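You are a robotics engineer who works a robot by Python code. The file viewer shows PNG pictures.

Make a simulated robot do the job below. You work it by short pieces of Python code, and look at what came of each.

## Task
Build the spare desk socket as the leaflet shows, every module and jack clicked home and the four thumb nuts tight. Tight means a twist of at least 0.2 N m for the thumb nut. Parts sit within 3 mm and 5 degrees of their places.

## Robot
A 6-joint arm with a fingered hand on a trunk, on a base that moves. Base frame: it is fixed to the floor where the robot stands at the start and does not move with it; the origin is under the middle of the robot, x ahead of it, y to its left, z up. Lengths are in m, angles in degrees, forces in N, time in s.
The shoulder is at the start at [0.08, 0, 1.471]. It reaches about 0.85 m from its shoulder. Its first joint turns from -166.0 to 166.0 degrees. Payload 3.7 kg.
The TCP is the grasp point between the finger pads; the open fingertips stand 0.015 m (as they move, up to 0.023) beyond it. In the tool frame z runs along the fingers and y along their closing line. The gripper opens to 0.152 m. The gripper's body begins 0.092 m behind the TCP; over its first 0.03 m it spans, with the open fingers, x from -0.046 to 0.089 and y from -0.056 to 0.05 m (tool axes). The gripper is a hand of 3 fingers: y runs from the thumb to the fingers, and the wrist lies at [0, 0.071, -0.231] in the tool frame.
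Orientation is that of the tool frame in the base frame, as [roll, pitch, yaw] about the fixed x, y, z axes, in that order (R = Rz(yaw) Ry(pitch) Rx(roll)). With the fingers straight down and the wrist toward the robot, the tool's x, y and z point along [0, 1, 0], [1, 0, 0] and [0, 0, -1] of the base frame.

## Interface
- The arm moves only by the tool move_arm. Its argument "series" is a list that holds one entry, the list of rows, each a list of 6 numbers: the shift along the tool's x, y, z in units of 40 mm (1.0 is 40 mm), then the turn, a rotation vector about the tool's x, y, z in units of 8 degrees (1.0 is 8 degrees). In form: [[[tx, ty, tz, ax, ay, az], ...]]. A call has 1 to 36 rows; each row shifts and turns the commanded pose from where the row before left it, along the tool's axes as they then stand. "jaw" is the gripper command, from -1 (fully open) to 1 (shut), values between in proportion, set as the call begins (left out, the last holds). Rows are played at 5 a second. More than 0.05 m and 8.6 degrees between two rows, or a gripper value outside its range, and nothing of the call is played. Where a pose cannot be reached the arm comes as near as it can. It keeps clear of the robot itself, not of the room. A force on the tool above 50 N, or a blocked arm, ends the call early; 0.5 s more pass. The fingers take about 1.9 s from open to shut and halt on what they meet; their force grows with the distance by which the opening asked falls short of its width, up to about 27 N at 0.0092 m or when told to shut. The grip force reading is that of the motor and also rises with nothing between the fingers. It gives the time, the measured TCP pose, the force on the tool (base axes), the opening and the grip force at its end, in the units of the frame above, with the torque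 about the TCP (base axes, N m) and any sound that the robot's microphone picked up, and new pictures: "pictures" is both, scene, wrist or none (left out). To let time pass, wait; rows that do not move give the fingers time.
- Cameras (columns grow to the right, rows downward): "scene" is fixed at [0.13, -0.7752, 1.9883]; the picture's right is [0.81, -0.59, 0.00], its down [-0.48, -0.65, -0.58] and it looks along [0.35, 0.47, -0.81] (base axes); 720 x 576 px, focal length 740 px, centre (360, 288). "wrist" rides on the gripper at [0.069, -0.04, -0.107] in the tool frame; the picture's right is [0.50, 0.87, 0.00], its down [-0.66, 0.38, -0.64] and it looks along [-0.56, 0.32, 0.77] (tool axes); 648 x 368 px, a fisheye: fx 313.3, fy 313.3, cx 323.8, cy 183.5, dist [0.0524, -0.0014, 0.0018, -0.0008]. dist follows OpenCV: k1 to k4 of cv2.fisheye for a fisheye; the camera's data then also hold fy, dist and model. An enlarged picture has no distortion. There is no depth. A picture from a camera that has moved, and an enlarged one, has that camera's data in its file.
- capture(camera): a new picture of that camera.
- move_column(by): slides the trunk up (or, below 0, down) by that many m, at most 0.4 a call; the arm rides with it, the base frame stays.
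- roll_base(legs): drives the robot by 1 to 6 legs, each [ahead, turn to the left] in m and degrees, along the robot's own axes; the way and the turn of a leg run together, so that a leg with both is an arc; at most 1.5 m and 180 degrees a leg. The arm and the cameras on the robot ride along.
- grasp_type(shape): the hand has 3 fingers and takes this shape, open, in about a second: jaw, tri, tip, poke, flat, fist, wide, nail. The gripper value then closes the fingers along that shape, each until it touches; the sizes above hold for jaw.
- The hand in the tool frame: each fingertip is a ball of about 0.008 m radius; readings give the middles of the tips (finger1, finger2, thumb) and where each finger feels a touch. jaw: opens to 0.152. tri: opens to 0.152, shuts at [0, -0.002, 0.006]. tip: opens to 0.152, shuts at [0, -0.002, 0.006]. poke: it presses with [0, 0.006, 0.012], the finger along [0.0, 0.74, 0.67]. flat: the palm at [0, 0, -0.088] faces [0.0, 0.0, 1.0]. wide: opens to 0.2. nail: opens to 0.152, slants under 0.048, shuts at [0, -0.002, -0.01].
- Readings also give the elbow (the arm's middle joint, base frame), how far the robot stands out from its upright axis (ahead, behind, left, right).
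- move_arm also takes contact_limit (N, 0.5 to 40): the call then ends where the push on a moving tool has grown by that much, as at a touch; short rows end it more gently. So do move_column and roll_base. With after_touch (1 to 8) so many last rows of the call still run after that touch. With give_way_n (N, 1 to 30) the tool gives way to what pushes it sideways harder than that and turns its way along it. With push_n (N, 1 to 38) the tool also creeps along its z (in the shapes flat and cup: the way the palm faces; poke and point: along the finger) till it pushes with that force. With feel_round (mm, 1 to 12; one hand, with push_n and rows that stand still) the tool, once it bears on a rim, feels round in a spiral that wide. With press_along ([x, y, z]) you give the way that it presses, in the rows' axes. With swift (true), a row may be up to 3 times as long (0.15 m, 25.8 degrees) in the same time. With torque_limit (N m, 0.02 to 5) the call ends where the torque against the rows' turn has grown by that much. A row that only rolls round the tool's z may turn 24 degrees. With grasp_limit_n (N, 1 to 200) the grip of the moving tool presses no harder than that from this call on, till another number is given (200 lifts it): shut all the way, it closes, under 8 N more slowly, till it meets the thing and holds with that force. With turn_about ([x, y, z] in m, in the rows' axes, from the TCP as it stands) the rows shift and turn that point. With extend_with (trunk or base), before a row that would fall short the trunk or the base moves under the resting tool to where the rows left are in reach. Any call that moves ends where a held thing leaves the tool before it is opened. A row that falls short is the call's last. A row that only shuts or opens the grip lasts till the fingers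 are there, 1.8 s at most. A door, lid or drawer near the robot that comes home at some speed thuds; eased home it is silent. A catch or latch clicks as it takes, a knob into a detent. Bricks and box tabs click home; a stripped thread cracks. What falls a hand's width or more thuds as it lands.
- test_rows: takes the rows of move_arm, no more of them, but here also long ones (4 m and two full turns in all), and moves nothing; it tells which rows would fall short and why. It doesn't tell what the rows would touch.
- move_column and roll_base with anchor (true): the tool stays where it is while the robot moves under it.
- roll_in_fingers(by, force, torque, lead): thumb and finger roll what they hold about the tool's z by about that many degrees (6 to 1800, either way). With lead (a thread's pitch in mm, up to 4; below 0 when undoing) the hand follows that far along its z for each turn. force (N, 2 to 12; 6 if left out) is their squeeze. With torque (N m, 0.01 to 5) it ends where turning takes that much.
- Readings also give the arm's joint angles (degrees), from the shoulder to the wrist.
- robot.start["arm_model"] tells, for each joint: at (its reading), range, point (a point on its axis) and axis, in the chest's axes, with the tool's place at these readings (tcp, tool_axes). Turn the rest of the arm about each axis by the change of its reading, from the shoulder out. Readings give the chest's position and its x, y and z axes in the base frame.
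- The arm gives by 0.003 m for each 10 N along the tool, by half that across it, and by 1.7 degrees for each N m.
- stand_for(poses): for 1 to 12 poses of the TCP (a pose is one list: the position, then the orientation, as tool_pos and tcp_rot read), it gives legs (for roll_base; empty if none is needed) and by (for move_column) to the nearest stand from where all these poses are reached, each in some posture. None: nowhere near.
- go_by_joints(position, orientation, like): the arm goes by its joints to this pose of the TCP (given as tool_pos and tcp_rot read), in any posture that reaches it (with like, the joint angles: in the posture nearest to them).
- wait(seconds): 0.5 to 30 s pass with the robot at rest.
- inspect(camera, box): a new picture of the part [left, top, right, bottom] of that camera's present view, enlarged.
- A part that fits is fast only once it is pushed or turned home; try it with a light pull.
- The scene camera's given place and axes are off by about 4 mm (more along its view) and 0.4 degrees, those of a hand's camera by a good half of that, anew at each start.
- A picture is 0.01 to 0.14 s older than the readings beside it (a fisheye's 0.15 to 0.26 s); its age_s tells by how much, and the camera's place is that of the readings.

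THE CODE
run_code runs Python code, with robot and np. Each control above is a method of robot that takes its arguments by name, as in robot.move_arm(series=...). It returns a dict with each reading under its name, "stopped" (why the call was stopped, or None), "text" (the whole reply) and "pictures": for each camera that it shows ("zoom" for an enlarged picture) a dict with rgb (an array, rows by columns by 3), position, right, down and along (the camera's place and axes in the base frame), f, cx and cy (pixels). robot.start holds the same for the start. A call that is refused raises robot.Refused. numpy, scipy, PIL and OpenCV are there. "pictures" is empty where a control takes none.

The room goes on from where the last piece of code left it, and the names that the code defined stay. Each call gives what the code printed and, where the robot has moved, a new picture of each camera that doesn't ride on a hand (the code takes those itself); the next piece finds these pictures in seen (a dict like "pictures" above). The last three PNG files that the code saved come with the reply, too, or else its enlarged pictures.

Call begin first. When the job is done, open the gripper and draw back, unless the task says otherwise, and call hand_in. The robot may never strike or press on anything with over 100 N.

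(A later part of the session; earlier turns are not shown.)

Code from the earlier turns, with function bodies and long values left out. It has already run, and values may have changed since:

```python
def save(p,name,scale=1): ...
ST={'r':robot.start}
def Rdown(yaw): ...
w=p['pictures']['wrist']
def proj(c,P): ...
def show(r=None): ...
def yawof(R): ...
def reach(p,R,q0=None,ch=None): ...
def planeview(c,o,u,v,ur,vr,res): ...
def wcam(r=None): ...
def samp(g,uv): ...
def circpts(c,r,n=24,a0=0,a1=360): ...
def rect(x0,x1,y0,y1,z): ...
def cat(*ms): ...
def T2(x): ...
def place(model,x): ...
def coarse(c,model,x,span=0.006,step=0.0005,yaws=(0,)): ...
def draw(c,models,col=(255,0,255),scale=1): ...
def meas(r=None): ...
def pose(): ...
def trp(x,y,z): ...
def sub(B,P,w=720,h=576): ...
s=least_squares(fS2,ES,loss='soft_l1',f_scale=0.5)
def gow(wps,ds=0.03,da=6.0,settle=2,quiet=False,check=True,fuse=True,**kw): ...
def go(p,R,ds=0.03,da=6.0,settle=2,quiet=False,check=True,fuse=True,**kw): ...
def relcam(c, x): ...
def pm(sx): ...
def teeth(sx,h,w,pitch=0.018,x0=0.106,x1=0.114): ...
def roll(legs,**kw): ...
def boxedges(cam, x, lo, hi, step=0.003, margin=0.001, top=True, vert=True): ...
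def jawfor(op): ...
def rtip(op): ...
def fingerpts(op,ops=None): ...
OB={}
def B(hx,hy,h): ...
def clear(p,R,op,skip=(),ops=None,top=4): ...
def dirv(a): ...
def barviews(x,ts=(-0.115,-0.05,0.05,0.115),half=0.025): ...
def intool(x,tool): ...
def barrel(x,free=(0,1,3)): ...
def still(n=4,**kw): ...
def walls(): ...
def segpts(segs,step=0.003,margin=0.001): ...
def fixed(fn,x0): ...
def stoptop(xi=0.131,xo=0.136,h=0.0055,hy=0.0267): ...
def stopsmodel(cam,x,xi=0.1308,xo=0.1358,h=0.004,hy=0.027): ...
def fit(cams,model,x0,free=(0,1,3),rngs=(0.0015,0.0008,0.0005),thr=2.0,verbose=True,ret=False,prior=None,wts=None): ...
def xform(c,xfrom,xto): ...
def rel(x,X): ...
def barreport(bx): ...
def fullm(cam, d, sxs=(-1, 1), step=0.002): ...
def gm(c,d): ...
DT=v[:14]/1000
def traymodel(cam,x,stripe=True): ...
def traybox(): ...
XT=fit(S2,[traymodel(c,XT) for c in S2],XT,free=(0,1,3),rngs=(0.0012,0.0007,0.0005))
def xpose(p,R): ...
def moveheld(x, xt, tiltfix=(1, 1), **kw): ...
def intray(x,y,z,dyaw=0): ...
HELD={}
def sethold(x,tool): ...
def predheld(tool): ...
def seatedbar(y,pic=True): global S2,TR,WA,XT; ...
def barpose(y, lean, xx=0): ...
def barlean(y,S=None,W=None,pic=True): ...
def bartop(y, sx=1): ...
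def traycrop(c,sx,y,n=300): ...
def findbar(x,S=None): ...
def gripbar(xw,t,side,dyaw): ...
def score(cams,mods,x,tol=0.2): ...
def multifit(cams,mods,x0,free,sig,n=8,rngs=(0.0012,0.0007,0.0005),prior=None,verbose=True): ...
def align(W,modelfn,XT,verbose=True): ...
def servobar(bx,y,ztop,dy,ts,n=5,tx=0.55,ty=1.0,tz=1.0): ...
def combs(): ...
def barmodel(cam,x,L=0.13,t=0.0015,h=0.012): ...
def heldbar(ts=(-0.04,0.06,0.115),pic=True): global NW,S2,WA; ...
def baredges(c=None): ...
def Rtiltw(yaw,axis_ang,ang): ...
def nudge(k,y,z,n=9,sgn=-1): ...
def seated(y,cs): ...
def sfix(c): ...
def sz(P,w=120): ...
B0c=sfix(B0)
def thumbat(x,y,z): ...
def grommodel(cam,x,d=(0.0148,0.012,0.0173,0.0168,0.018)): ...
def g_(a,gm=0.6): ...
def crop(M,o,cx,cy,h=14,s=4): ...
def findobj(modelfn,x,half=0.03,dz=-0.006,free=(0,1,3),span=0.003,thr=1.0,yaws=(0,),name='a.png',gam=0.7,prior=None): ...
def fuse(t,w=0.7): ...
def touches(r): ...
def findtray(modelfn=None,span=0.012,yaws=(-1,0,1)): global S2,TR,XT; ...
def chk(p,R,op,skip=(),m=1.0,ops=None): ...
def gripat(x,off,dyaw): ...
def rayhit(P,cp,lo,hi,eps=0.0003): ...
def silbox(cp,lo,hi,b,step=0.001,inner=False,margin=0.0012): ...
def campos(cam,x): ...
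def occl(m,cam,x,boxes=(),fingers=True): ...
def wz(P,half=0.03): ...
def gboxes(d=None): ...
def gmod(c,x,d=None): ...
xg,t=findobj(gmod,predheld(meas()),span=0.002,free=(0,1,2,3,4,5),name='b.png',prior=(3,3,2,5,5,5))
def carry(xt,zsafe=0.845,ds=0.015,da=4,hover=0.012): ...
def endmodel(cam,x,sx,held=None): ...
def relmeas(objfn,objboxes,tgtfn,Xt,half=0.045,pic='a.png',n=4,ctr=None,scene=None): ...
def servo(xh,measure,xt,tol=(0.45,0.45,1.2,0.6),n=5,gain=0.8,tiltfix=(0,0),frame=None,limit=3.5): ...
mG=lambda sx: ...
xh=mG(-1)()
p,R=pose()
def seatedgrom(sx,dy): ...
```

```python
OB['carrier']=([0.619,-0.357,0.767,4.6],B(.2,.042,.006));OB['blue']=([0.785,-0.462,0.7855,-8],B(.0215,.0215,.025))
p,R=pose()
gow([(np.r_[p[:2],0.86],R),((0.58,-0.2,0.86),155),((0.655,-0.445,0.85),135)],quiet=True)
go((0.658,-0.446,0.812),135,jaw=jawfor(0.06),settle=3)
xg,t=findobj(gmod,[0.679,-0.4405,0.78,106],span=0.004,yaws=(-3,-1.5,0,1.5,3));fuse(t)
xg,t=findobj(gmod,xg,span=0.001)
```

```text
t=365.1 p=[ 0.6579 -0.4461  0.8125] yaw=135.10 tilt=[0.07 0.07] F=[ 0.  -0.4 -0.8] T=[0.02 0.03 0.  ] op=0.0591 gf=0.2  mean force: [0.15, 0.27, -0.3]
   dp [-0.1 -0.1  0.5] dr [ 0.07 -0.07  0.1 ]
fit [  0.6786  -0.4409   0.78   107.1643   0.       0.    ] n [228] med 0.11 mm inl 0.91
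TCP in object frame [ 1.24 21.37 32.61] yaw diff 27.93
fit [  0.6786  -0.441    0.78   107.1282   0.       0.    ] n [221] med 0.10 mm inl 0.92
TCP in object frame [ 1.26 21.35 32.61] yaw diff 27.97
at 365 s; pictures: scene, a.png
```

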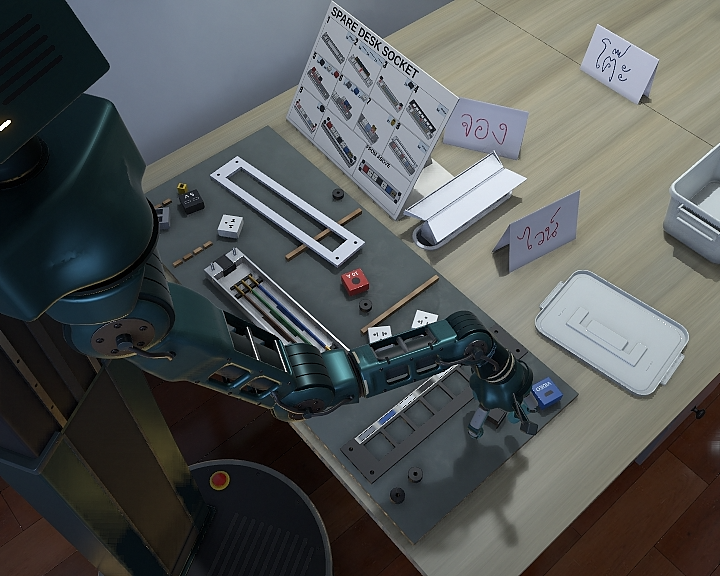

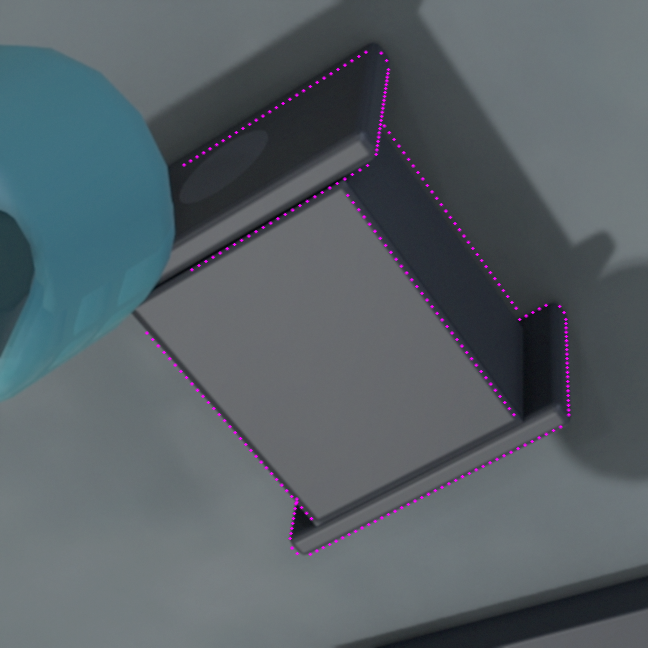

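```python
def approach(modelfn,x,off,dyaw,op,skip=(),half=0.03,tol=(0.7,0.7,0.8),m=1.0,span=0.002,n=3):
    g,Rg=gripat(x,off,dyaw);chk(g,Rg,op,skip,m)
    go(g+[0,0,0.018],Rg,jaw=jawfor(op),ds=0.008,settle=3,quiet=True)
    x,t=findobj(modelfn,x,span=span,name=None,half=half);fuse(t)
    for i in range(n):
        g,Rg=gripat(x,off,dyaw)
        r=go(g,Rg,ds=0.004,settle=3,contact_limit=3.5,fuse=False);assert not r['stopped']
        x,t=findobj(modelfn,x,span=span,name='a.png',half=half);fuse(t,1.0)
        g,Rg=gripat(x,off,dyaw);e=T2(x[:4])[1].T@(t[0]-g)*1000;print('grip err',np.round(e,2))
        if (np.abs(e)<np.array(tol)+[0,0,0.6]).all(): break
    return x,t
xg,t=approach(gmod,xg,(0,0.0185,0.003),30,0.047,tol=(0.9,1.2,0.8))
for op in (0.0415,0.035):
    r=still(5,jaw=jawfor(op),grasp_limit_n=4);print(r['fingertips'])
xg,t=findobj(gmod,xg,span=0.003,yaws=(-1,0,1),free=(0,1,2,3),name='a.png',prior=(5,5,1,5));sethold(xg,t)
p,R=pose();r=go(p+[0,0,0.012],R,ds=0.003,settle=3);print(r['fingertips'])
xg,t=findobj(gmod,predheld(meas()),span=0.002,free=(0,1,2,3,4,5),name='b.png',prior=(3,3,2,5,5,5));sethold(xg,t);print(HELD['p']);fuse(t)
```

```text
clear [(13.1, 'carrier', 'f2'), (56.9, 'blue', 'th'), (138.8, 'jack1', 'f2')]
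fit [  0.6789  -0.4412   0.78   107.159    0.       0.    ] n [201] med 0.09 mm inl 0.93
TCP in object frame [ 1.62 17.1  20.76] yaw diff 29.71
t=368.0 p=[ 0.6603 -0.4459  0.7827] yaw=137.40 tilt=[-0.07  0.07] F=[ 0.   0.  -0.8] T=[0.   0.   0.01] op=0.0464 gf=0.0  mean force: [-0.17, 0.48, 0.18]
   dp [-0.7 -0.8 -0.3] dr [0.07 0.07 0.24]
fit [  0.6784  -0.4417   0.78   106.3925   0.       0.    ] n [243] med 0.14 mm inl 0.84
TCP in object frame [ 1.12 18.89  2.77] yaw diff 31.01
grip err [-0.48  0.62 -0.23]
t=369.6 p=[ 0.6606 -0.446   0.7831] yaw=137.40 tilt=[-0.01  0.14] F=[-0.2  0.2  0.9] T=[ 0.03 -0.01  0.01] op=0.0403 gf=1.0  mean force: [0.01, 0.0, 0.3] | touch: [-, [-0.0214, 0.0081, 0.0062], [-0.0037, -0.0225, 0.0065]]
   dp [0.6 0.  0.3] dr [ 0.07 -0.04 -0.01]
[[0.0233, 0.0131, 0.0053], [-0.023, 0.0148, 0.0062], [-0.0002, -0.0294, 0.0052]]
t=370.8 p=[ 0.6606 -0.446   0.783 ] yaw=137.40 tilt=[-0.01  0.14] F=[-0.4  0.5 -0.3] T=[-0.01 -0.02 -0.01] op=0.0388 gf=3.9  mean force: [-0.16, -0.14, 0.25] | touch: [-, [-0.0197, 0.0074, 0.0059], [-0.003, -0.0227, 0.0059]]
   dp [0.6 0.  0.2] dr [ 0.07 -0.04 -0.01]
[[0.0189, 0.011, 0.005], [-0.0233, 0.0142, 0.0067], [0.0, -0.0281, 0.006]]
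fit [  0.6771  -0.4423   0.7809 107.5032   0.       0.    ] n [220] med 0.10 mm inl 0.84
TCP in object frame [ 1.46 17.2   2.15] yaw diff 29.91
t=372.3 p=[ 0.6608 -0.4439  0.7937] yaw=137.40 tilt=[-0.01  0.14] F=[ 0.7 -0.7  0.2] T=[ 0.01 -0.01  0.05] op=0.0388 gf=3.2  mean force: [-0.08, 0.41, -0.2] | touch: [-, [-0.0204, 0.0078, 0.0066], [-0.0025, -0.0236, 0.0066]]
   dp [ 0.8  2.1 -1.1] dr [ 0.07 -0.04 -0.01]
[[0.0189, 0.011, 0.005], [-0.0233, 0.0142, 0.0067], [0.0, -0.0281, 0.006]]
fit [  0.6779  -0.441    0.7908 107.7482   1.5414  -0.7796] n [199] med 0.09 mm inl 0.92
TCP in object frame [ 1.49 17.59  1.95] yaw diff 29.66
[-0.0145 -0.0099  0.0024]
at 372 s; pictures: scene, a.png, b.png
```

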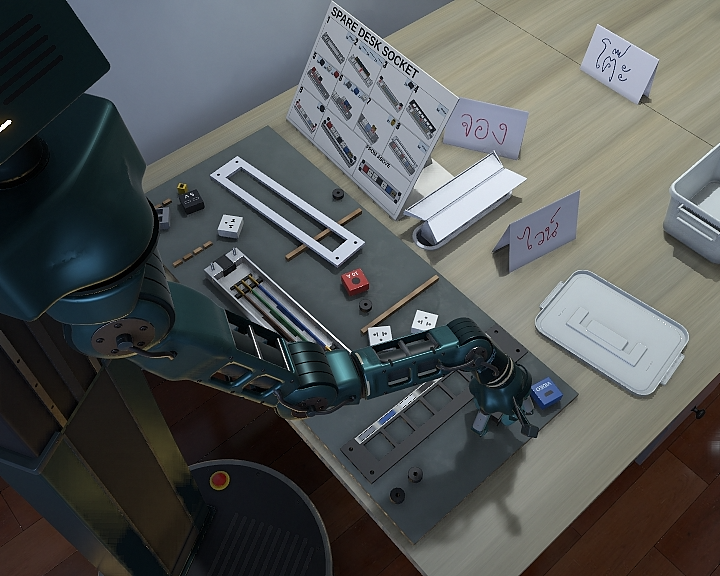

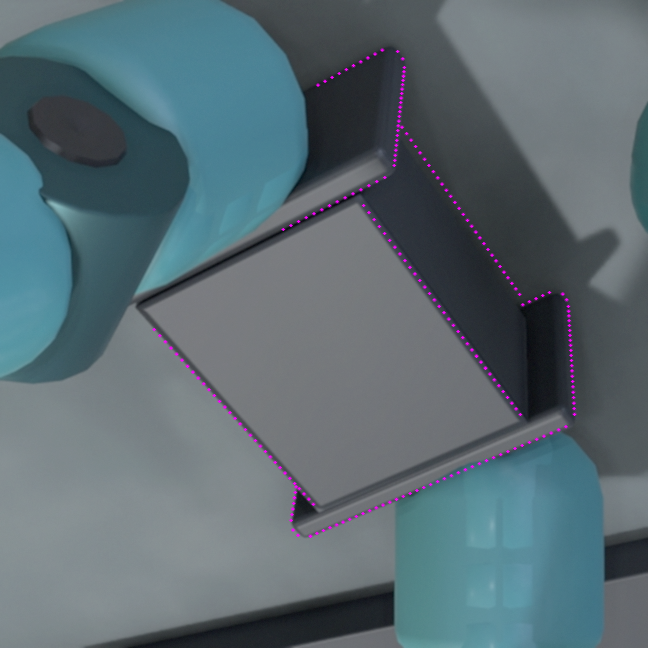

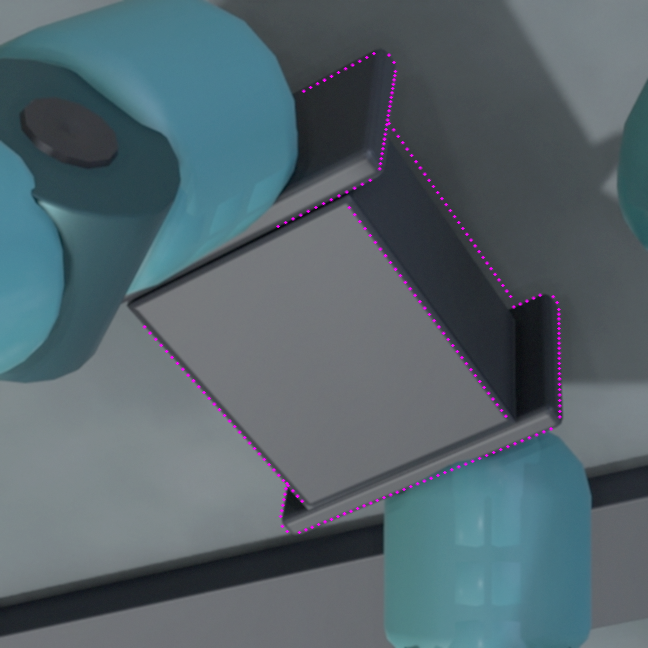

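```python
import inspect as _i, time
print(pose()); print(HELD)
names=[k for k,v in globals().items() if callable(v) and getattr(v,'__module__',None) in (None,'__main__',globals().get('__name__'))]
print(names)
```

```text
(array([ 0.6607, -0.4449,  0.7935]), array([[-0.6768, -0.7362, -0.0004],
       [-0.7362,  0.6768,  0.0021],
       [-0.0013,  0.0017, -1.    ]]))
{'p': array([-0.0145, -0.0099,  0.0024]), 'R': array([[-0.495 ,  0.8687, -0.0179],
       [ 0.8688,  0.4946, -0.0234],
       [-0.0115, -0.0272, -0.9996]])}
['save', 'zoom', 'mosaic', 'Rof', 'rpyof', 'Rdown', 'fk', 'ik', 'ray', 'proj', 'onz', 'tri', 'ikbest', 'projz', 'ortho', 'bigscene', 'rod', 'fkJ', 'logR', 'ik2', 'upd', 'show', 'extra', 'yawof', 'pose', 'rows_between', 'chest', 'reach', 'mv', 'path', 'toolcam', 'planeview', 'wcam', 'wzoom', 'szoom', 'go', 'checkrows', 'gow', 'calshot', 'prep', 'samp', 'segpts', 'circpts', 'rect', 'cat', 'findedges', 'T2', 'place', 'pxper', 'coarse', 'fit', 'draw', 'stripes', 'corr', 'fB', 'meas', 'resync', 'tilt', 'axes', 'tool_from_cam', 'avgpose', 'vis_tool', 'fixw', 'wz', 'trp', 'totray', 't2', 'trayortho', 'postmodel', 'sub', 'look', 'f', 'oview', 'bpx', 'sp', 'fS', 'fS2', 'T3', 'dist', 'height', 'sz', 'blend', 'column', 'vis', 'okq', 'relcam', 'pm', 'up', 'teeth', 'roll', 'boxedges', 'barmodel', 'jawfor', 'rtip', 'fingerpts', 'traybox', 'B', 'clear', 'dirv', 'barviews', 'intool', 'barrel', 'still', 'stopsmodel', 'walls', 'traymodel', 'fixed', 'stoptop', 'xform', 'align', 'rel', 'barreport', 'fullm', 'gm', 'g_', 'fx', 'heldbar', 'xpose', 'moveheld', 'intray', 'sethold', 'predheld', 'seatedbar', 'barpose', 'barlean', 'bartop', 'traycrop', 'findbar', 'gripbar', 'score', 'multifit', 'servobar', 'combs', 'baredges', 'Rtiltw', 'thumbat', 'nudge', 'seated', 'sfix', 'grommodel',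 'crop', 'gmod', 'findobj', 'fuse', 'touches', 'findtray', 'chk', 'gripat', 'rayhit', 'silbox', 'campos', 'occl', 'gboxes', 'carry', 'endmodel', 'relmeas', 'servo', 'mG', 'seatedgrom', 'approach']
at 372 s; pictures: none, as the robot has not moved
```

```python
r=carry(intray(0.1855,0,0.0425,180),zsafe=0.85,hover=0.006)
xh=mG(1)()
```

```text
t=379.1 p=[ 0.4906 -0.2354  0.8199] yaw=127.00 tilt=[0.08 0.06] F=[0.3 0.1 0.5] T=[-0.01  0.   -0.02] op=0.0387 gf=3.9  mean force: [-0.01, 0.19, -0.08] | touch: [-, [-0.0204, 0.0081, 0.0061], [-0.0028, -0.0228, 0.0058]]
   dp [-0.3 -0.1  0.7] dr [ 0.06 -0.08 -0.01]
fit [  0.485   -0.051    0.7689 -82.7084   0.0599  -0.0181] n [189] med 0.07 mm inl 0.97
held in target frame [185.93   0.24  48.32] yaw 179.67 tilt [ 1.91 -0.63] inhand [-14.5 -10.    2.5]
at 379 s; pictures: scene, a.png
```

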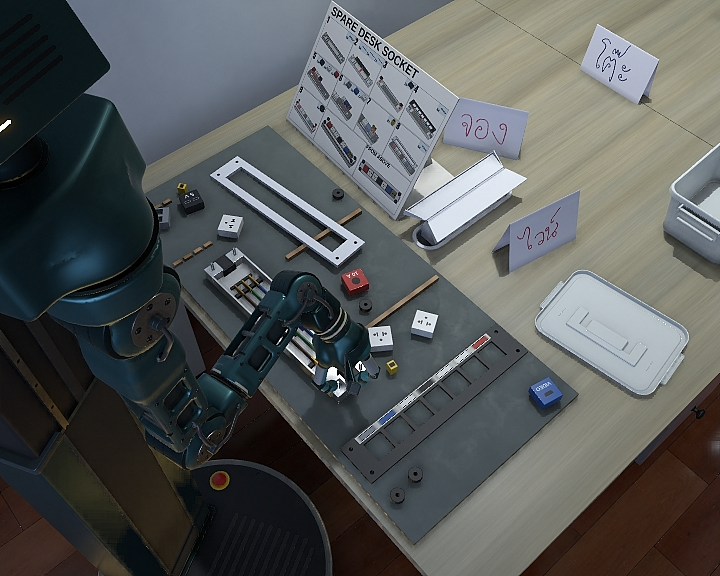

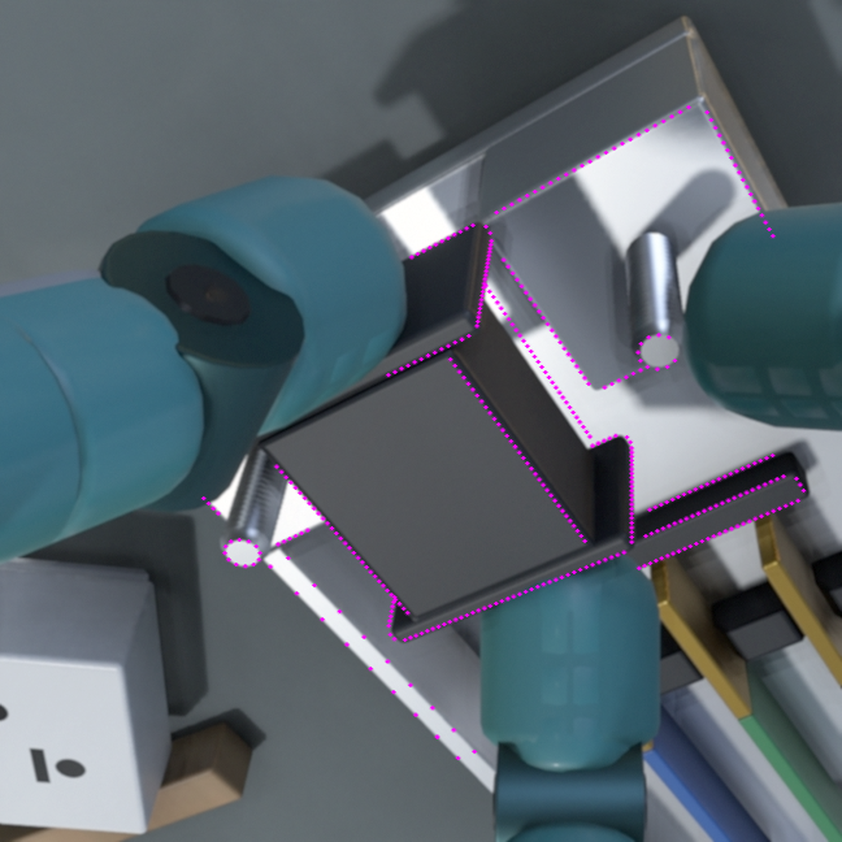

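```python
xh=servo(xh,mG(1),intray(0.1855,0,0.042,180),tiltfix=(0.7,0.7))
show()
```

```text
fit [  0.4847  -0.0524   0.7684 -82.5659   0.0692   0.0163] n [195] med 0.08 mm inl 0.98
held in target frame [185.39   0.43  41.71] yaw 179.53 tilt [ 0.8  -0.24] inhand [-14.6 -10.    2.6]
servo err [-0.11  0.43 -0.29 -0.47]
t=380.9 p=[ 0.4919 -0.237   0.8135] yaw=126.99 tilt=[ 1.04 -0.22] F=[1.  0.7 0.2] T=[ 0.   -0.02 -0.02] op=0.0387 gf=4.2  mean force: [-0.04, -0.1, -0.04] | touch: [-, [-0.0202, 0.0077, 0.0063], [-0.003, -0.0227, 0.0057]]
at 381 s; pictures: scene, a.png
```

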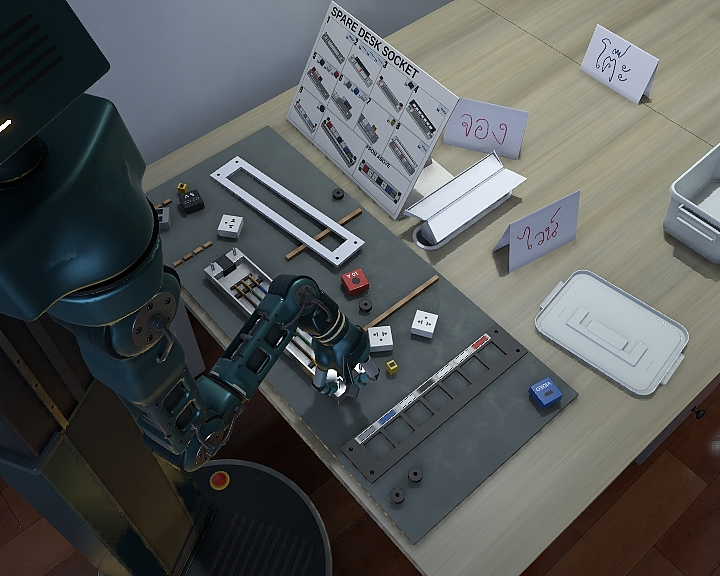

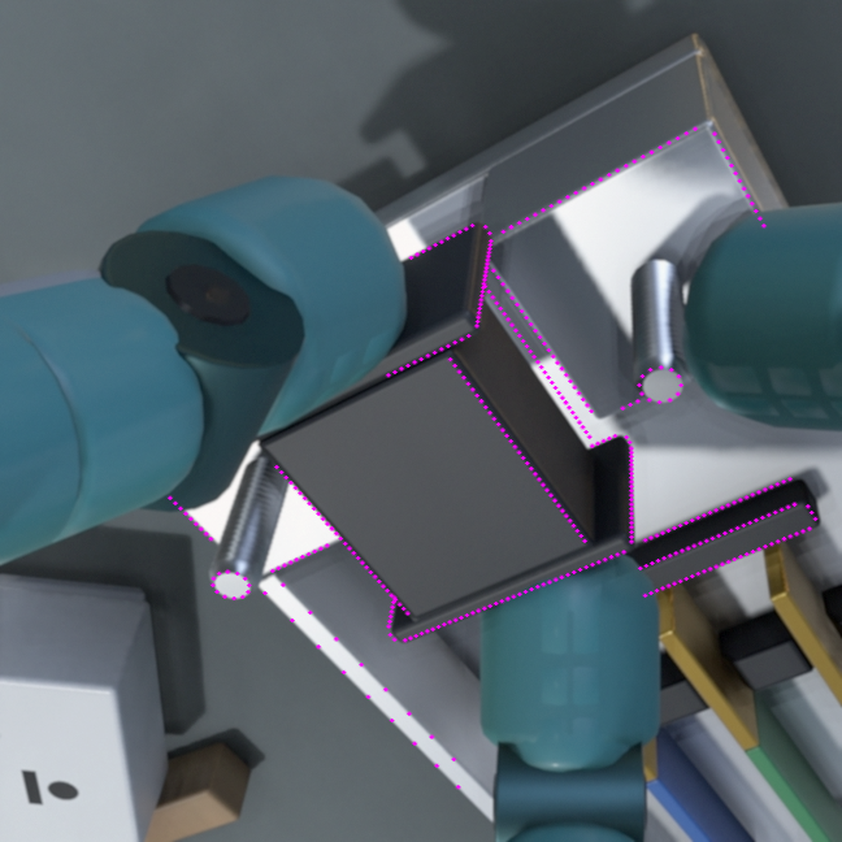

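```python
p,R=pose()
r=go(p+[0,0,-0.009],R,ds=0.001,contact_limit=2.5,fuse=False,settle=3)
xh=mG(1)()
```

```text
t=383.8 p=[ 0.4914 -0.2368  0.8027] yaw=126.99 tilt=[ 1.04 -0.22] F=[-0.2 -0.2  0.4] T=[-0.03 -0.02  0.01] op=0.0388 gf=3.8  mean force: [-0.14, -0.03, -0.16] | touch: [-, [-0.0208, 0.0078, 0.0061], [-0.0028, -0.0237, 0.0056]]
   dp [ 1.  -1.7 -1.2] dr [ 0.02  0.39 -0.33]
fit [  0.4841  -0.0516   0.7685 -82.522    0.0777   0.0873] n [177] med 0.08 mm inl 0.98
held in target frame [185.97   0.57  32.91] yaw -179.82 tilt [ 1.32 -0.11] inhand [-14.5 -10.    2.5]
at 384 s; pictures: scene, a.png
```

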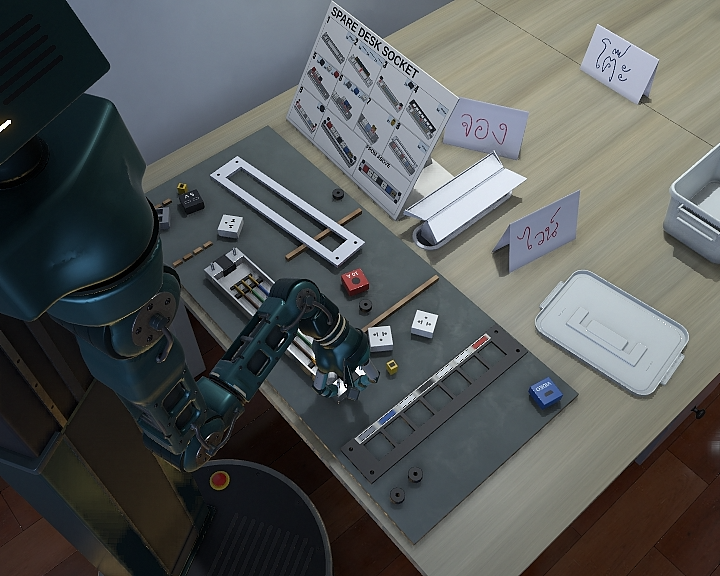

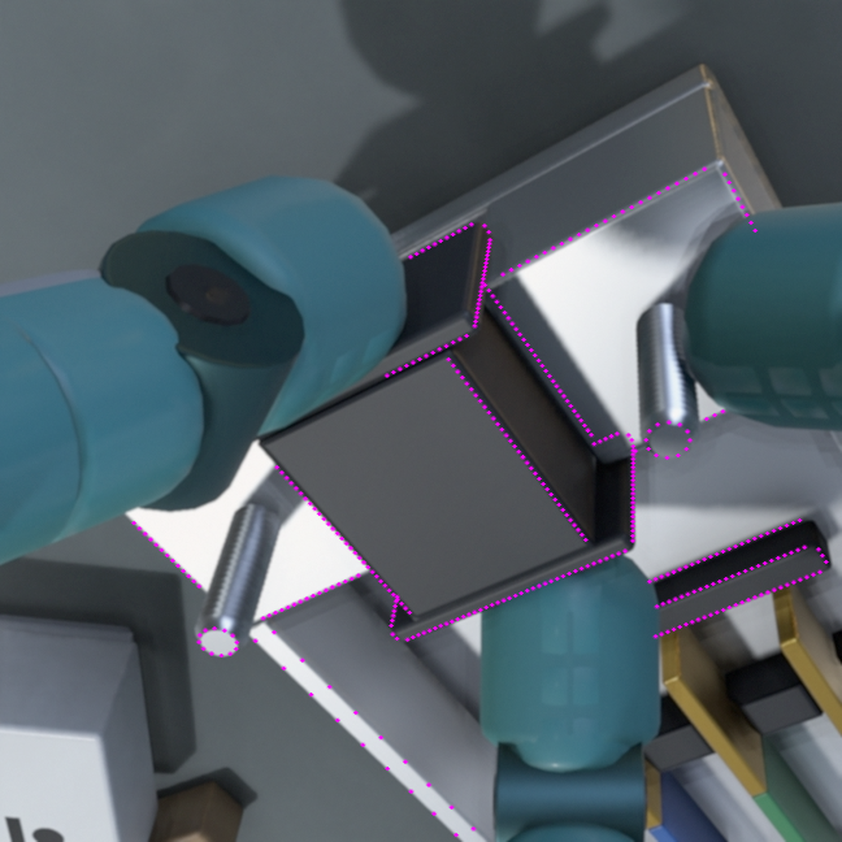

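```python
r=still(5,jaw=jawfor(0.045));show()
p,R=pose();r=go(p+[0,0,0.015],R,ds=0.003,contact_limit=3,settle=3)
seatedgrom(1,180)
```

```text
t=385.6 p=[ 0.4915 -0.2368  0.8027] yaw=126.99 tilt=[ 1.04 -0.22] F=[0.7 0.4 0. ] T=[ 0.   -0.01  0.03] op=0.0448 gf=0.0  mean force: [-0.16, 0.14, -0.05]
   dp [ 1.1 -1.7 -1.2] dr [ 0.02  0.39 -0.33]
t=385.6 p=[ 0.4915 -0.2368  0.8027] yaw=126.99 tilt=[ 1.04 -0.22] F=[0.7 0.4 0. ] T=[ 0.   -0.01  0.03] op=0.0448 gf=0.0  mean force: [-0.16, 0.14, -0.05]
t=387.4 p=[ 0.4908 -0.2363  0.8175] yaw=126.99 tilt=[ 1.04 -0.22] F=[-0.4  0.1  0.6] T=[-0.03  0.02  0.  ] op=0.0448 gf=0.1  mean force: [0.31, -0.4, -0.18]
   dp [ 0.4 -1.2 -1.4] dr [ 0.02  0.39 -0.33]
fit [  0.4836  -0.0519   0.7682 -82.544    0.037    0.0264] n [198] med 0.12 mm inl 0.96
fit [ 0.5066 -0.2359  0.7912 97.6611  0.      0.    ] n [116] med 0.04 mm inl 0.97
[186.7  -2.   22.9]
at 387 s; pictures: scene, a.png
```

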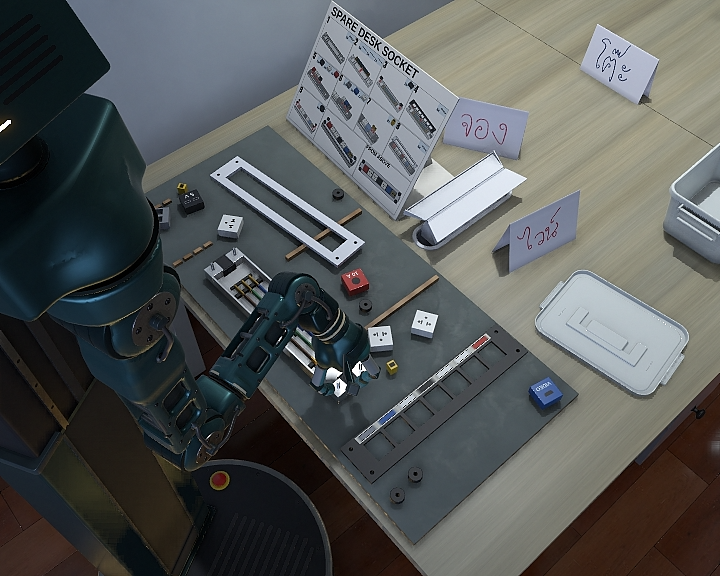

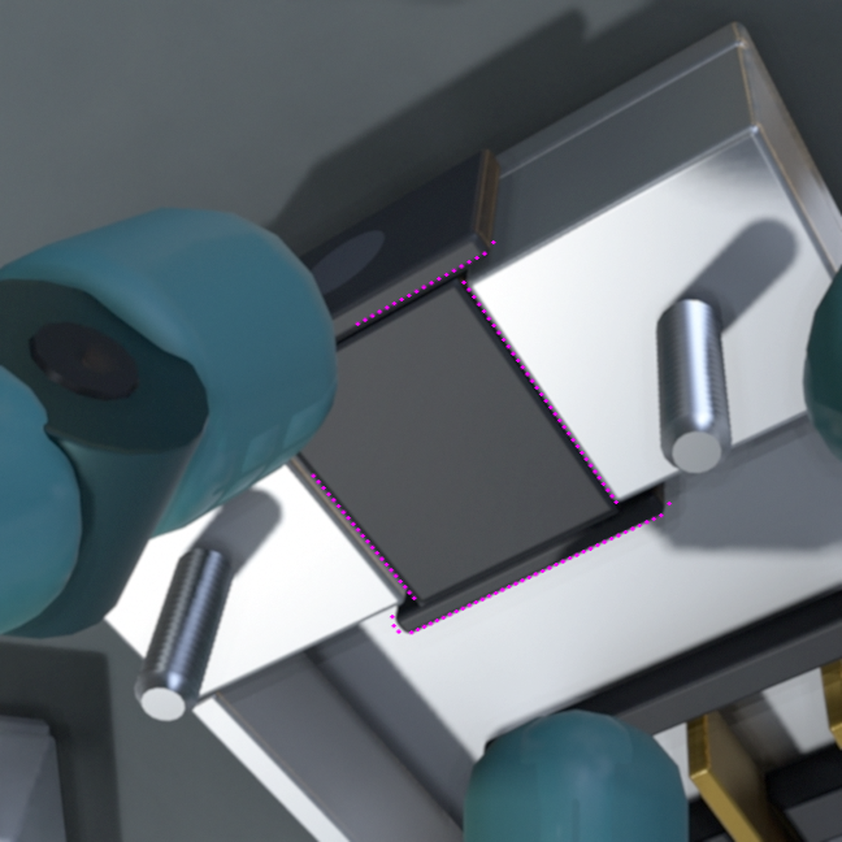

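```python
c=wz(trp(0.1855,0,0.015),0.04);x0=intray(0.1855,0,0.0198,180)
m=endmodel(c,XT,1,(x0,gboxes()));x=coarse(c,m,XT,0.003,0.0003)
x=multifit([c],[m],x,(0,1,2,3,4,5),(.4,.4,.6,.15,.1,.1),n=3,prior=(1.5,1.5,1,.2,.15,.15));c=xform(c,x,XT)
mm=gmod(c,x0)
save(draw(dict(c,rgb=g_(c['rgb'],0.7)),[place(mm,x0)]),'a.png',1.3)
p,R=pose();r=go(p+[0,0,0.06],R,ds=0.015,settle=1,quiet=True)
r=go([0.56,-0.36,0.88],Rdown(110),quiet=True)
s=sz(trp(0.17,0,0.015),0.06);save(draw(dict(s,rgb=g_(s['rgb'],0.7)),[place(gmod(s,x0),x0)]),'b.png',1.2)
print(baredges())
```

```text
fit [  0.4837  -0.052    0.7681 -82.556    0.0371  -0.0047] n [199] med 0.10 mm inl 0.96
Traceback (most recent call last):
  File "code97", line 8, in <module>
    s=sz(trp(0.17,0,0.015),0.06);save(draw(dict(s,rgb=g_(s['rgb'],0.7)),[place(gmod(s,x0),x0)]),'b.png',1.2)
  File "code75", line 5, in sz
    def sz(P,w=120): return sfix(szoom(P,w))
                                 ~~~~~^^^^^
  File "code11", line 17, in szoom
    return zoom('scene',[l,t,l+w,t+w*0.8])
  File "code2", line 3, in zoom
    return robot.inspect(camera=cam,box=list(box))['pictures']['zoom']
           ~~~~~~~~~~~~~^^^^^^^^^^^^^^^^^^^^^^^^^^
Refused: the op, or a key or number that it needs
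at 390 s; pictures: scene, a.png
```

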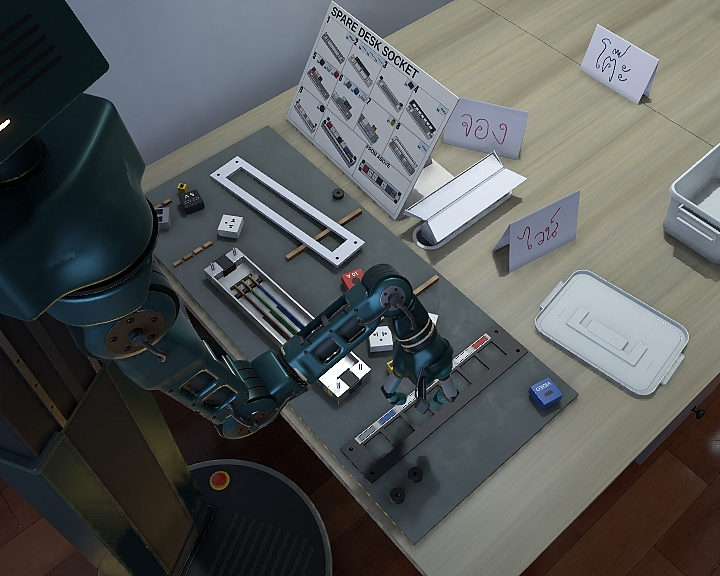

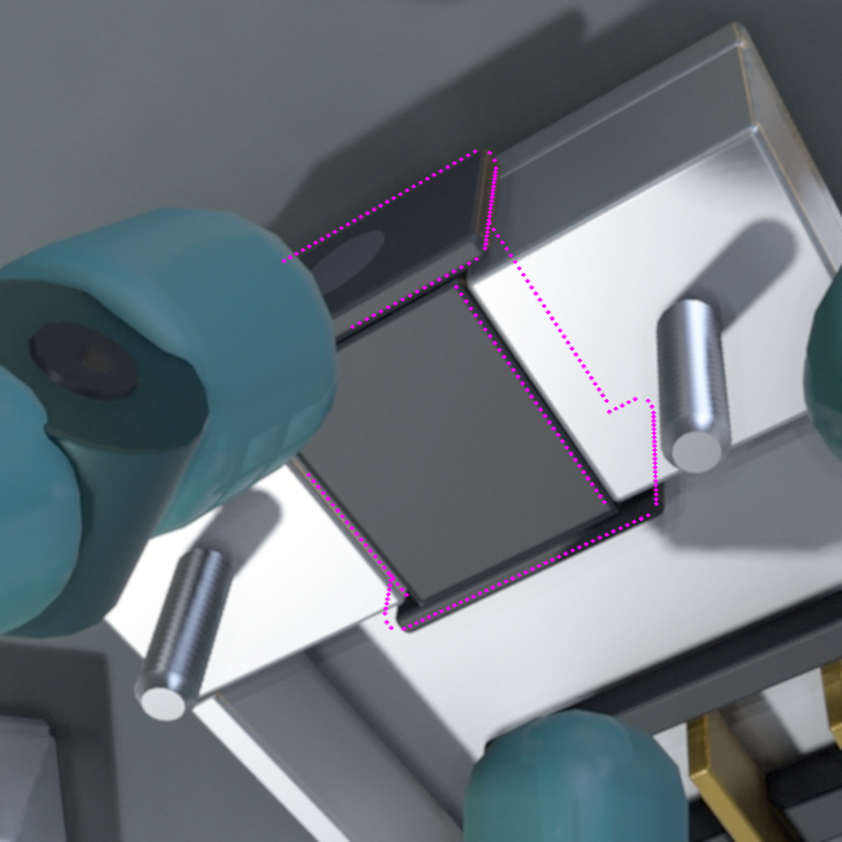

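```python
XC=np.array([0.619,-0.357,0.767,4.6+180,0,0])   # carrier frame: X from red to grey, Y away from the strip
def pv(c,x,xr,yr,z=0,res=0.0003,gam=0.6):
    p,R=T2(np.r_[x,0,0][:6]);im=planeview(c,p+R[:,2]*z,R[:,0],-R[:,1],xr,(-yr[1],-yr[0]),res)
    return g_(im,gam)
im=pv(B0c,XC,(-0.215,0.215),(-0.06,0.06))
save(im,'a.png')
w=wcam();save(g_(w['rgb'],0.6),'b.png',1.6)
```

```text
Traceback (most recent call last):
  File "code100", line 7, in <module>
    w=wcam();save(g_(w['rgb'],0.6),'b.png',1.6)
                     ~^^^^^^^
KeyError: 'rgb'
at 390 s; pictures: a.png
```

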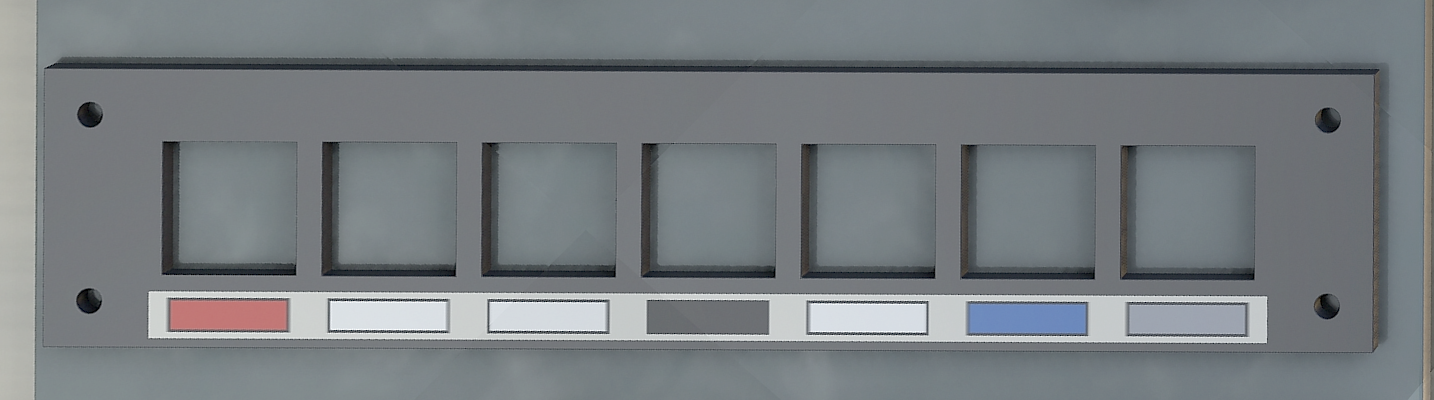

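```python
DC=dict(L=0.1995,W=0.042,hr=0.0038,w=0.0201,wy=0.0201,pit=0.048,sx=0.168,s0=-0.039,s1=-0.025)
def carmodel(D=DC,step=0.002,outline=True):
    segs=[]
    if outline: segs+=rect(-D['L'],D['L'],-D['W'],D['W'],0)
    for i in range(7): segs+=rect((i-3)*D['pit']-D['w'],(i-3)*D['pit']+D['w'],-D['wy'],D['wy'],0)
    segs+=rect(-D['sx'],D['sx'],D['s0'],D['s1'],0)
    return cat(segpts(segs,step),*[circpts((a*0.1855,b*0.028,0),D['hr'],16) for a in (-1,1) for b in (-1,1)])
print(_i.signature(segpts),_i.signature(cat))
m=carmodel()
x=coarse(B0c,m,XC,0.005,0.0005,yaws=(-0.5,-0.25,0,0.25))
XC=fit([B0c],m,x,free=(0,1,2,3),thr=1.0)
ims=[draw(dict(c,rgb=g_(c['rgb'],0.6)),place(m,XC)) for c in (sub(B0c,XC[:3]+[0.13,0.01,0]),sub(B0c,XC[:3]-[0.13,0.01,0]))]
save(np.hstack(ims),'a.png')
z=wz([0.60,-0.357,0.767],0.09);save(draw(dict(z,rgb=g_(z['rgb'],0.6)),place(m,XC)),'b.png',1.3)
```

```text
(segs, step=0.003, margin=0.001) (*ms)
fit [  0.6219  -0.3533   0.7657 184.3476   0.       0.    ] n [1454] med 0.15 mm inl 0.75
at 390 s; pictures: a.png, b.png
```

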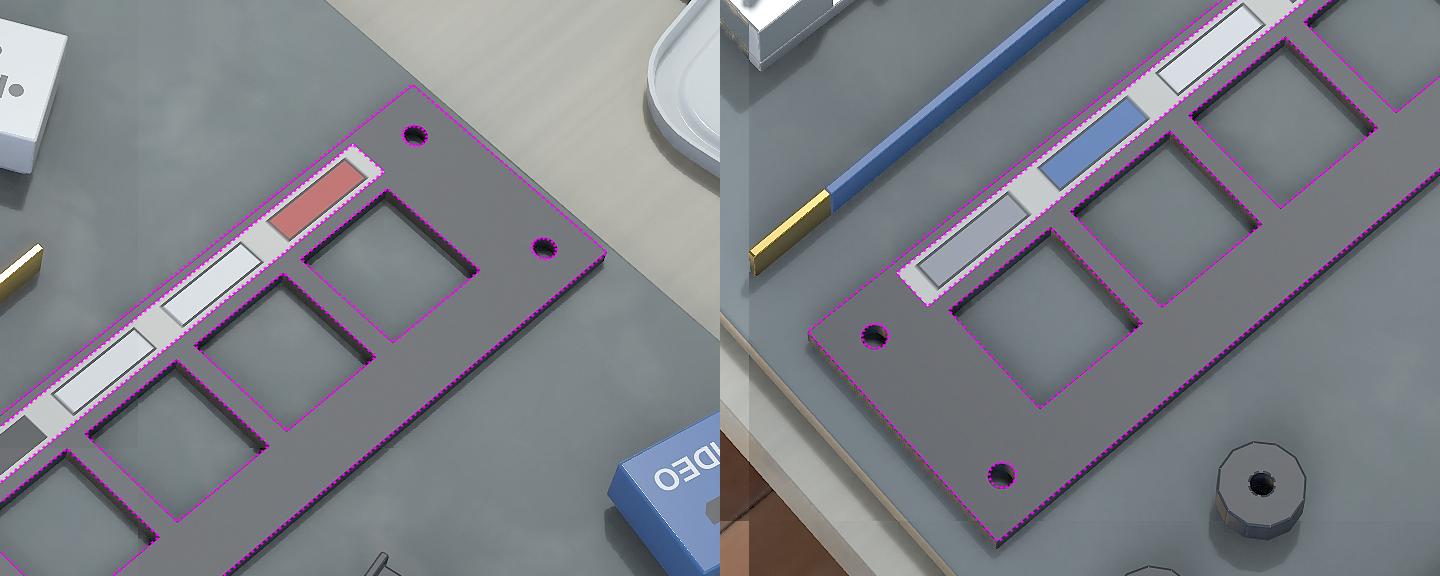

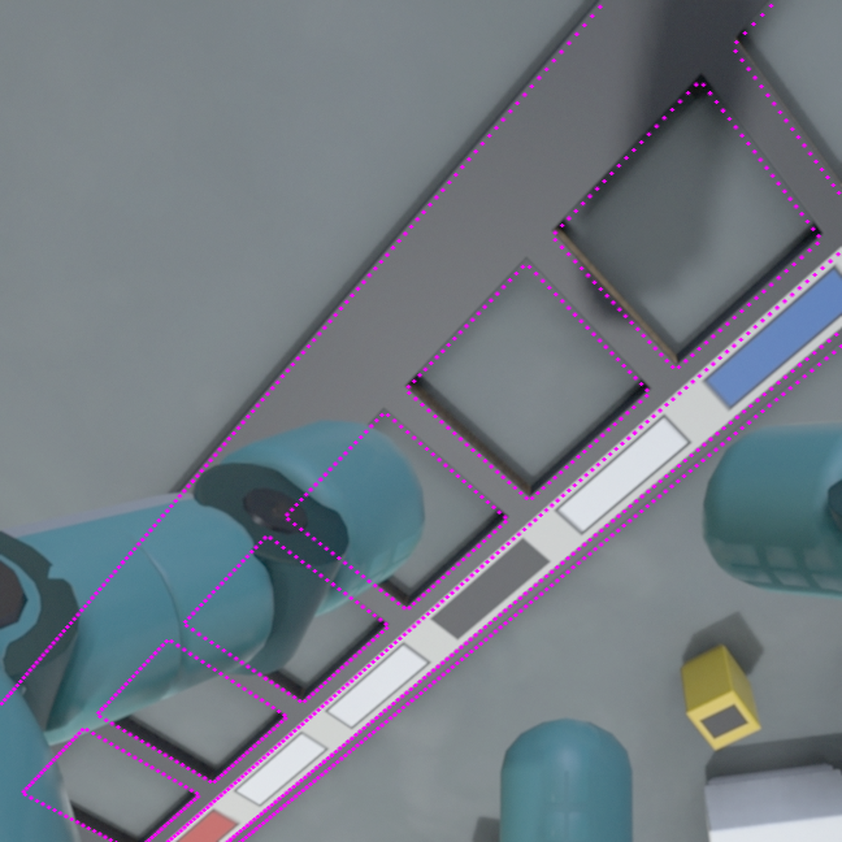

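```python
XC[2]=0.7665;XC=fit([B0c],carmodel(),XC,free=(0,1,3),thr=1.0);OB['carrier']=(XC[:4].copy(),B(0.1995,0.042,0.006))
g,Rg=gripat(XC,[0,-0.0175,0.0115],-90)
print(g,yawof(Rg));chk(g,Rg,0.13)
print(reach(g,Rg))
r=go(g+[0,0,0.03],Rg,jaw=jawfor(0.13),settle=4,grasp_limit_n=10)
print(r['fingertips'])
findtray()
e,c=baredges();print(e)
save(np.hstack([sz(trp(-0.11,0,0.01))['rgb'],c['rgb']]),'b.png')
cm=lambda c,x: occl(carmodel(step=0.0015),c,x)
xc,t=findobj(cm,XC,half=0.09,dz=0,free=(0,1,2,3),span=0.003)
```

```text
fit [  0.6216  -0.3536   0.7665 184.3473   0.       0.    ] n [1454] med 0.14 mm inl 0.76
[ 0.6212 -0.3348  0.778 ] 94.34728931335641
clear [(5.6, 'carrier', 'th'), (38.0, 'jack1', 'f1'), (48.2, 'tray', 'f1')]
(array([-56.7559,  23.9542,   0.    ,  60.1704, -40.2201, -83.3966, -88.7272]), np.float64(0.005553545585097533))
t=392.0 p=[ 0.6216 -0.3347  0.806 ] yaw=94.20 tilt=[-0.19 -0.11] F=[-0.3  0.7  0.3] T=[-0.01 -0.01  0.01] op=0.1283 gf=0.1  mean force: [0.01, -0.01, -0.36]
   dp [ 0.4  0.1 -2. ] dr [-0.11  0.19 -0.15]
[[0.064, 0.0379, 0.0054], [-0.0633, 0.0368, 0.006], [0.0001, -0.0722, 0.0065]]
fit [  0.4848  -0.0506   0.7683 -82.6892   0.       0.    ] n [322] med 0.14 mm inl 0.73
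fit [  0.4847  -0.0505   0.7683 -82.6557   0.       0.    ] n [424, 320] med 0.13 mm inl 0.84
[None, None, None]
fit [  0.6216  -0.3549   0.7655 184.3608   0.       0.    ] n [1283] med 0.19 mm inl 0.64
TCP in object frame [ -1.32 -19.98  40.69] yaw diff 269.87
at 392 s; pictures: scene, c.png, b.png, a.png
```

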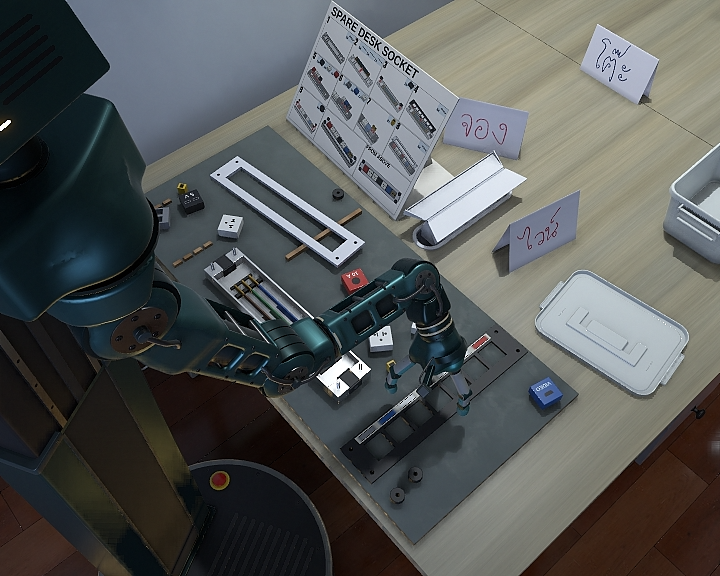

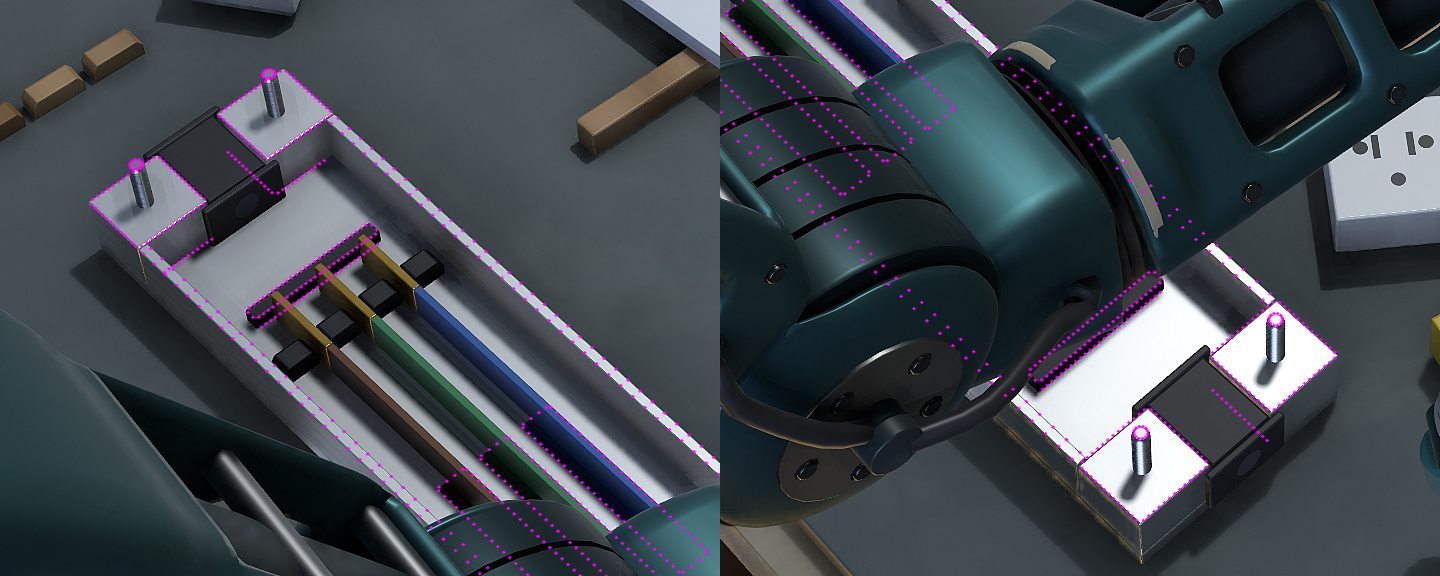

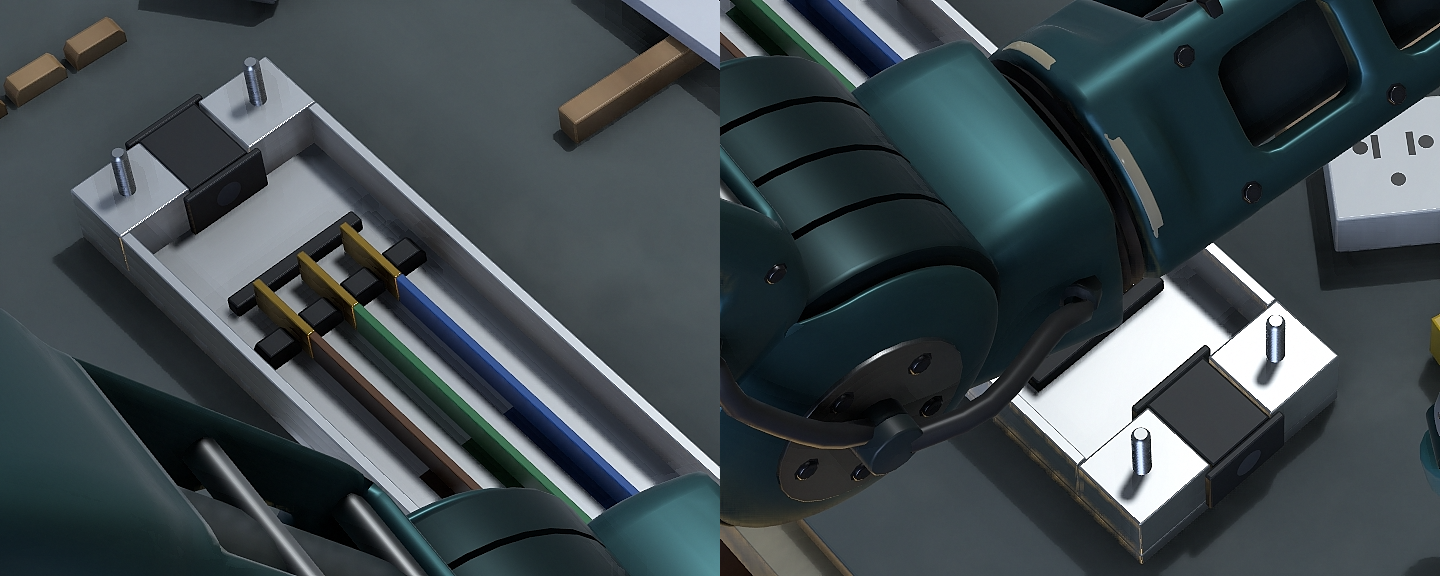

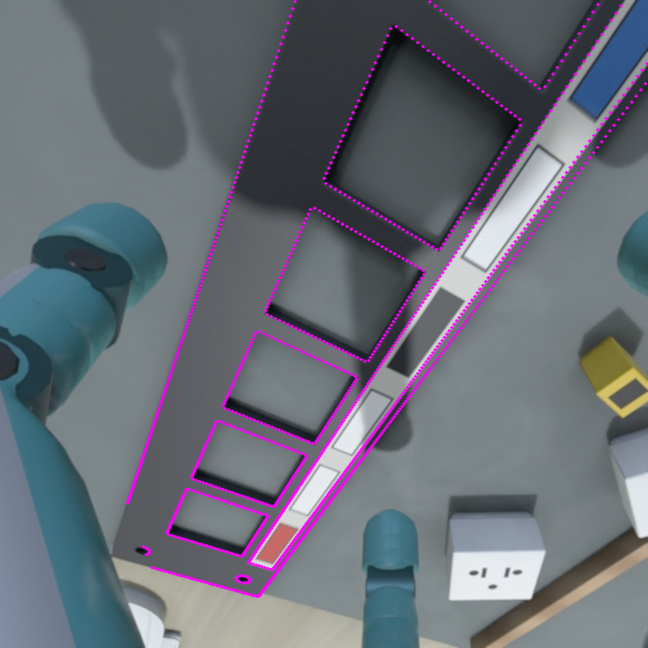

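```python
def baredgesL(c=None):
    c=c or sz(trp(-0.11,0,0.01));cc=relcam(c,XT)
    ys=np.arange(0.026,-0.026,-0.0001);xs=np.arange(-0.124,-0.118,0.0003)
    P=np.stack(np.broadcast_arrays(xs[None,:],ys[:,None],0.012),-1)
    v=samp(c['rgb'].astype(float),proj(cc,P)).mean(1);gold=(v[:,0]-v[:,2]>35)
    out=[]
    for y0 in (0.018,0,-0.018):
        k=np.where(gold&(ys<y0+0.006)&(ys>y0-0.004))[0];out.append(round((ys[k[0]]-0.0013-y0)*1000,1) if len(k) else None)
    return out,c
e,c=baredgesL();print(e)
save(pv(c,XT,(-0.15,-0.06),(-0.035,0.035),z=0.012,res=0.0001,gam=0.8),'a.png')
```

```text
[np.float64(0.4), np.float64(0.3), np.float64(0.5)]
at 392 s; pictures: a.png
```

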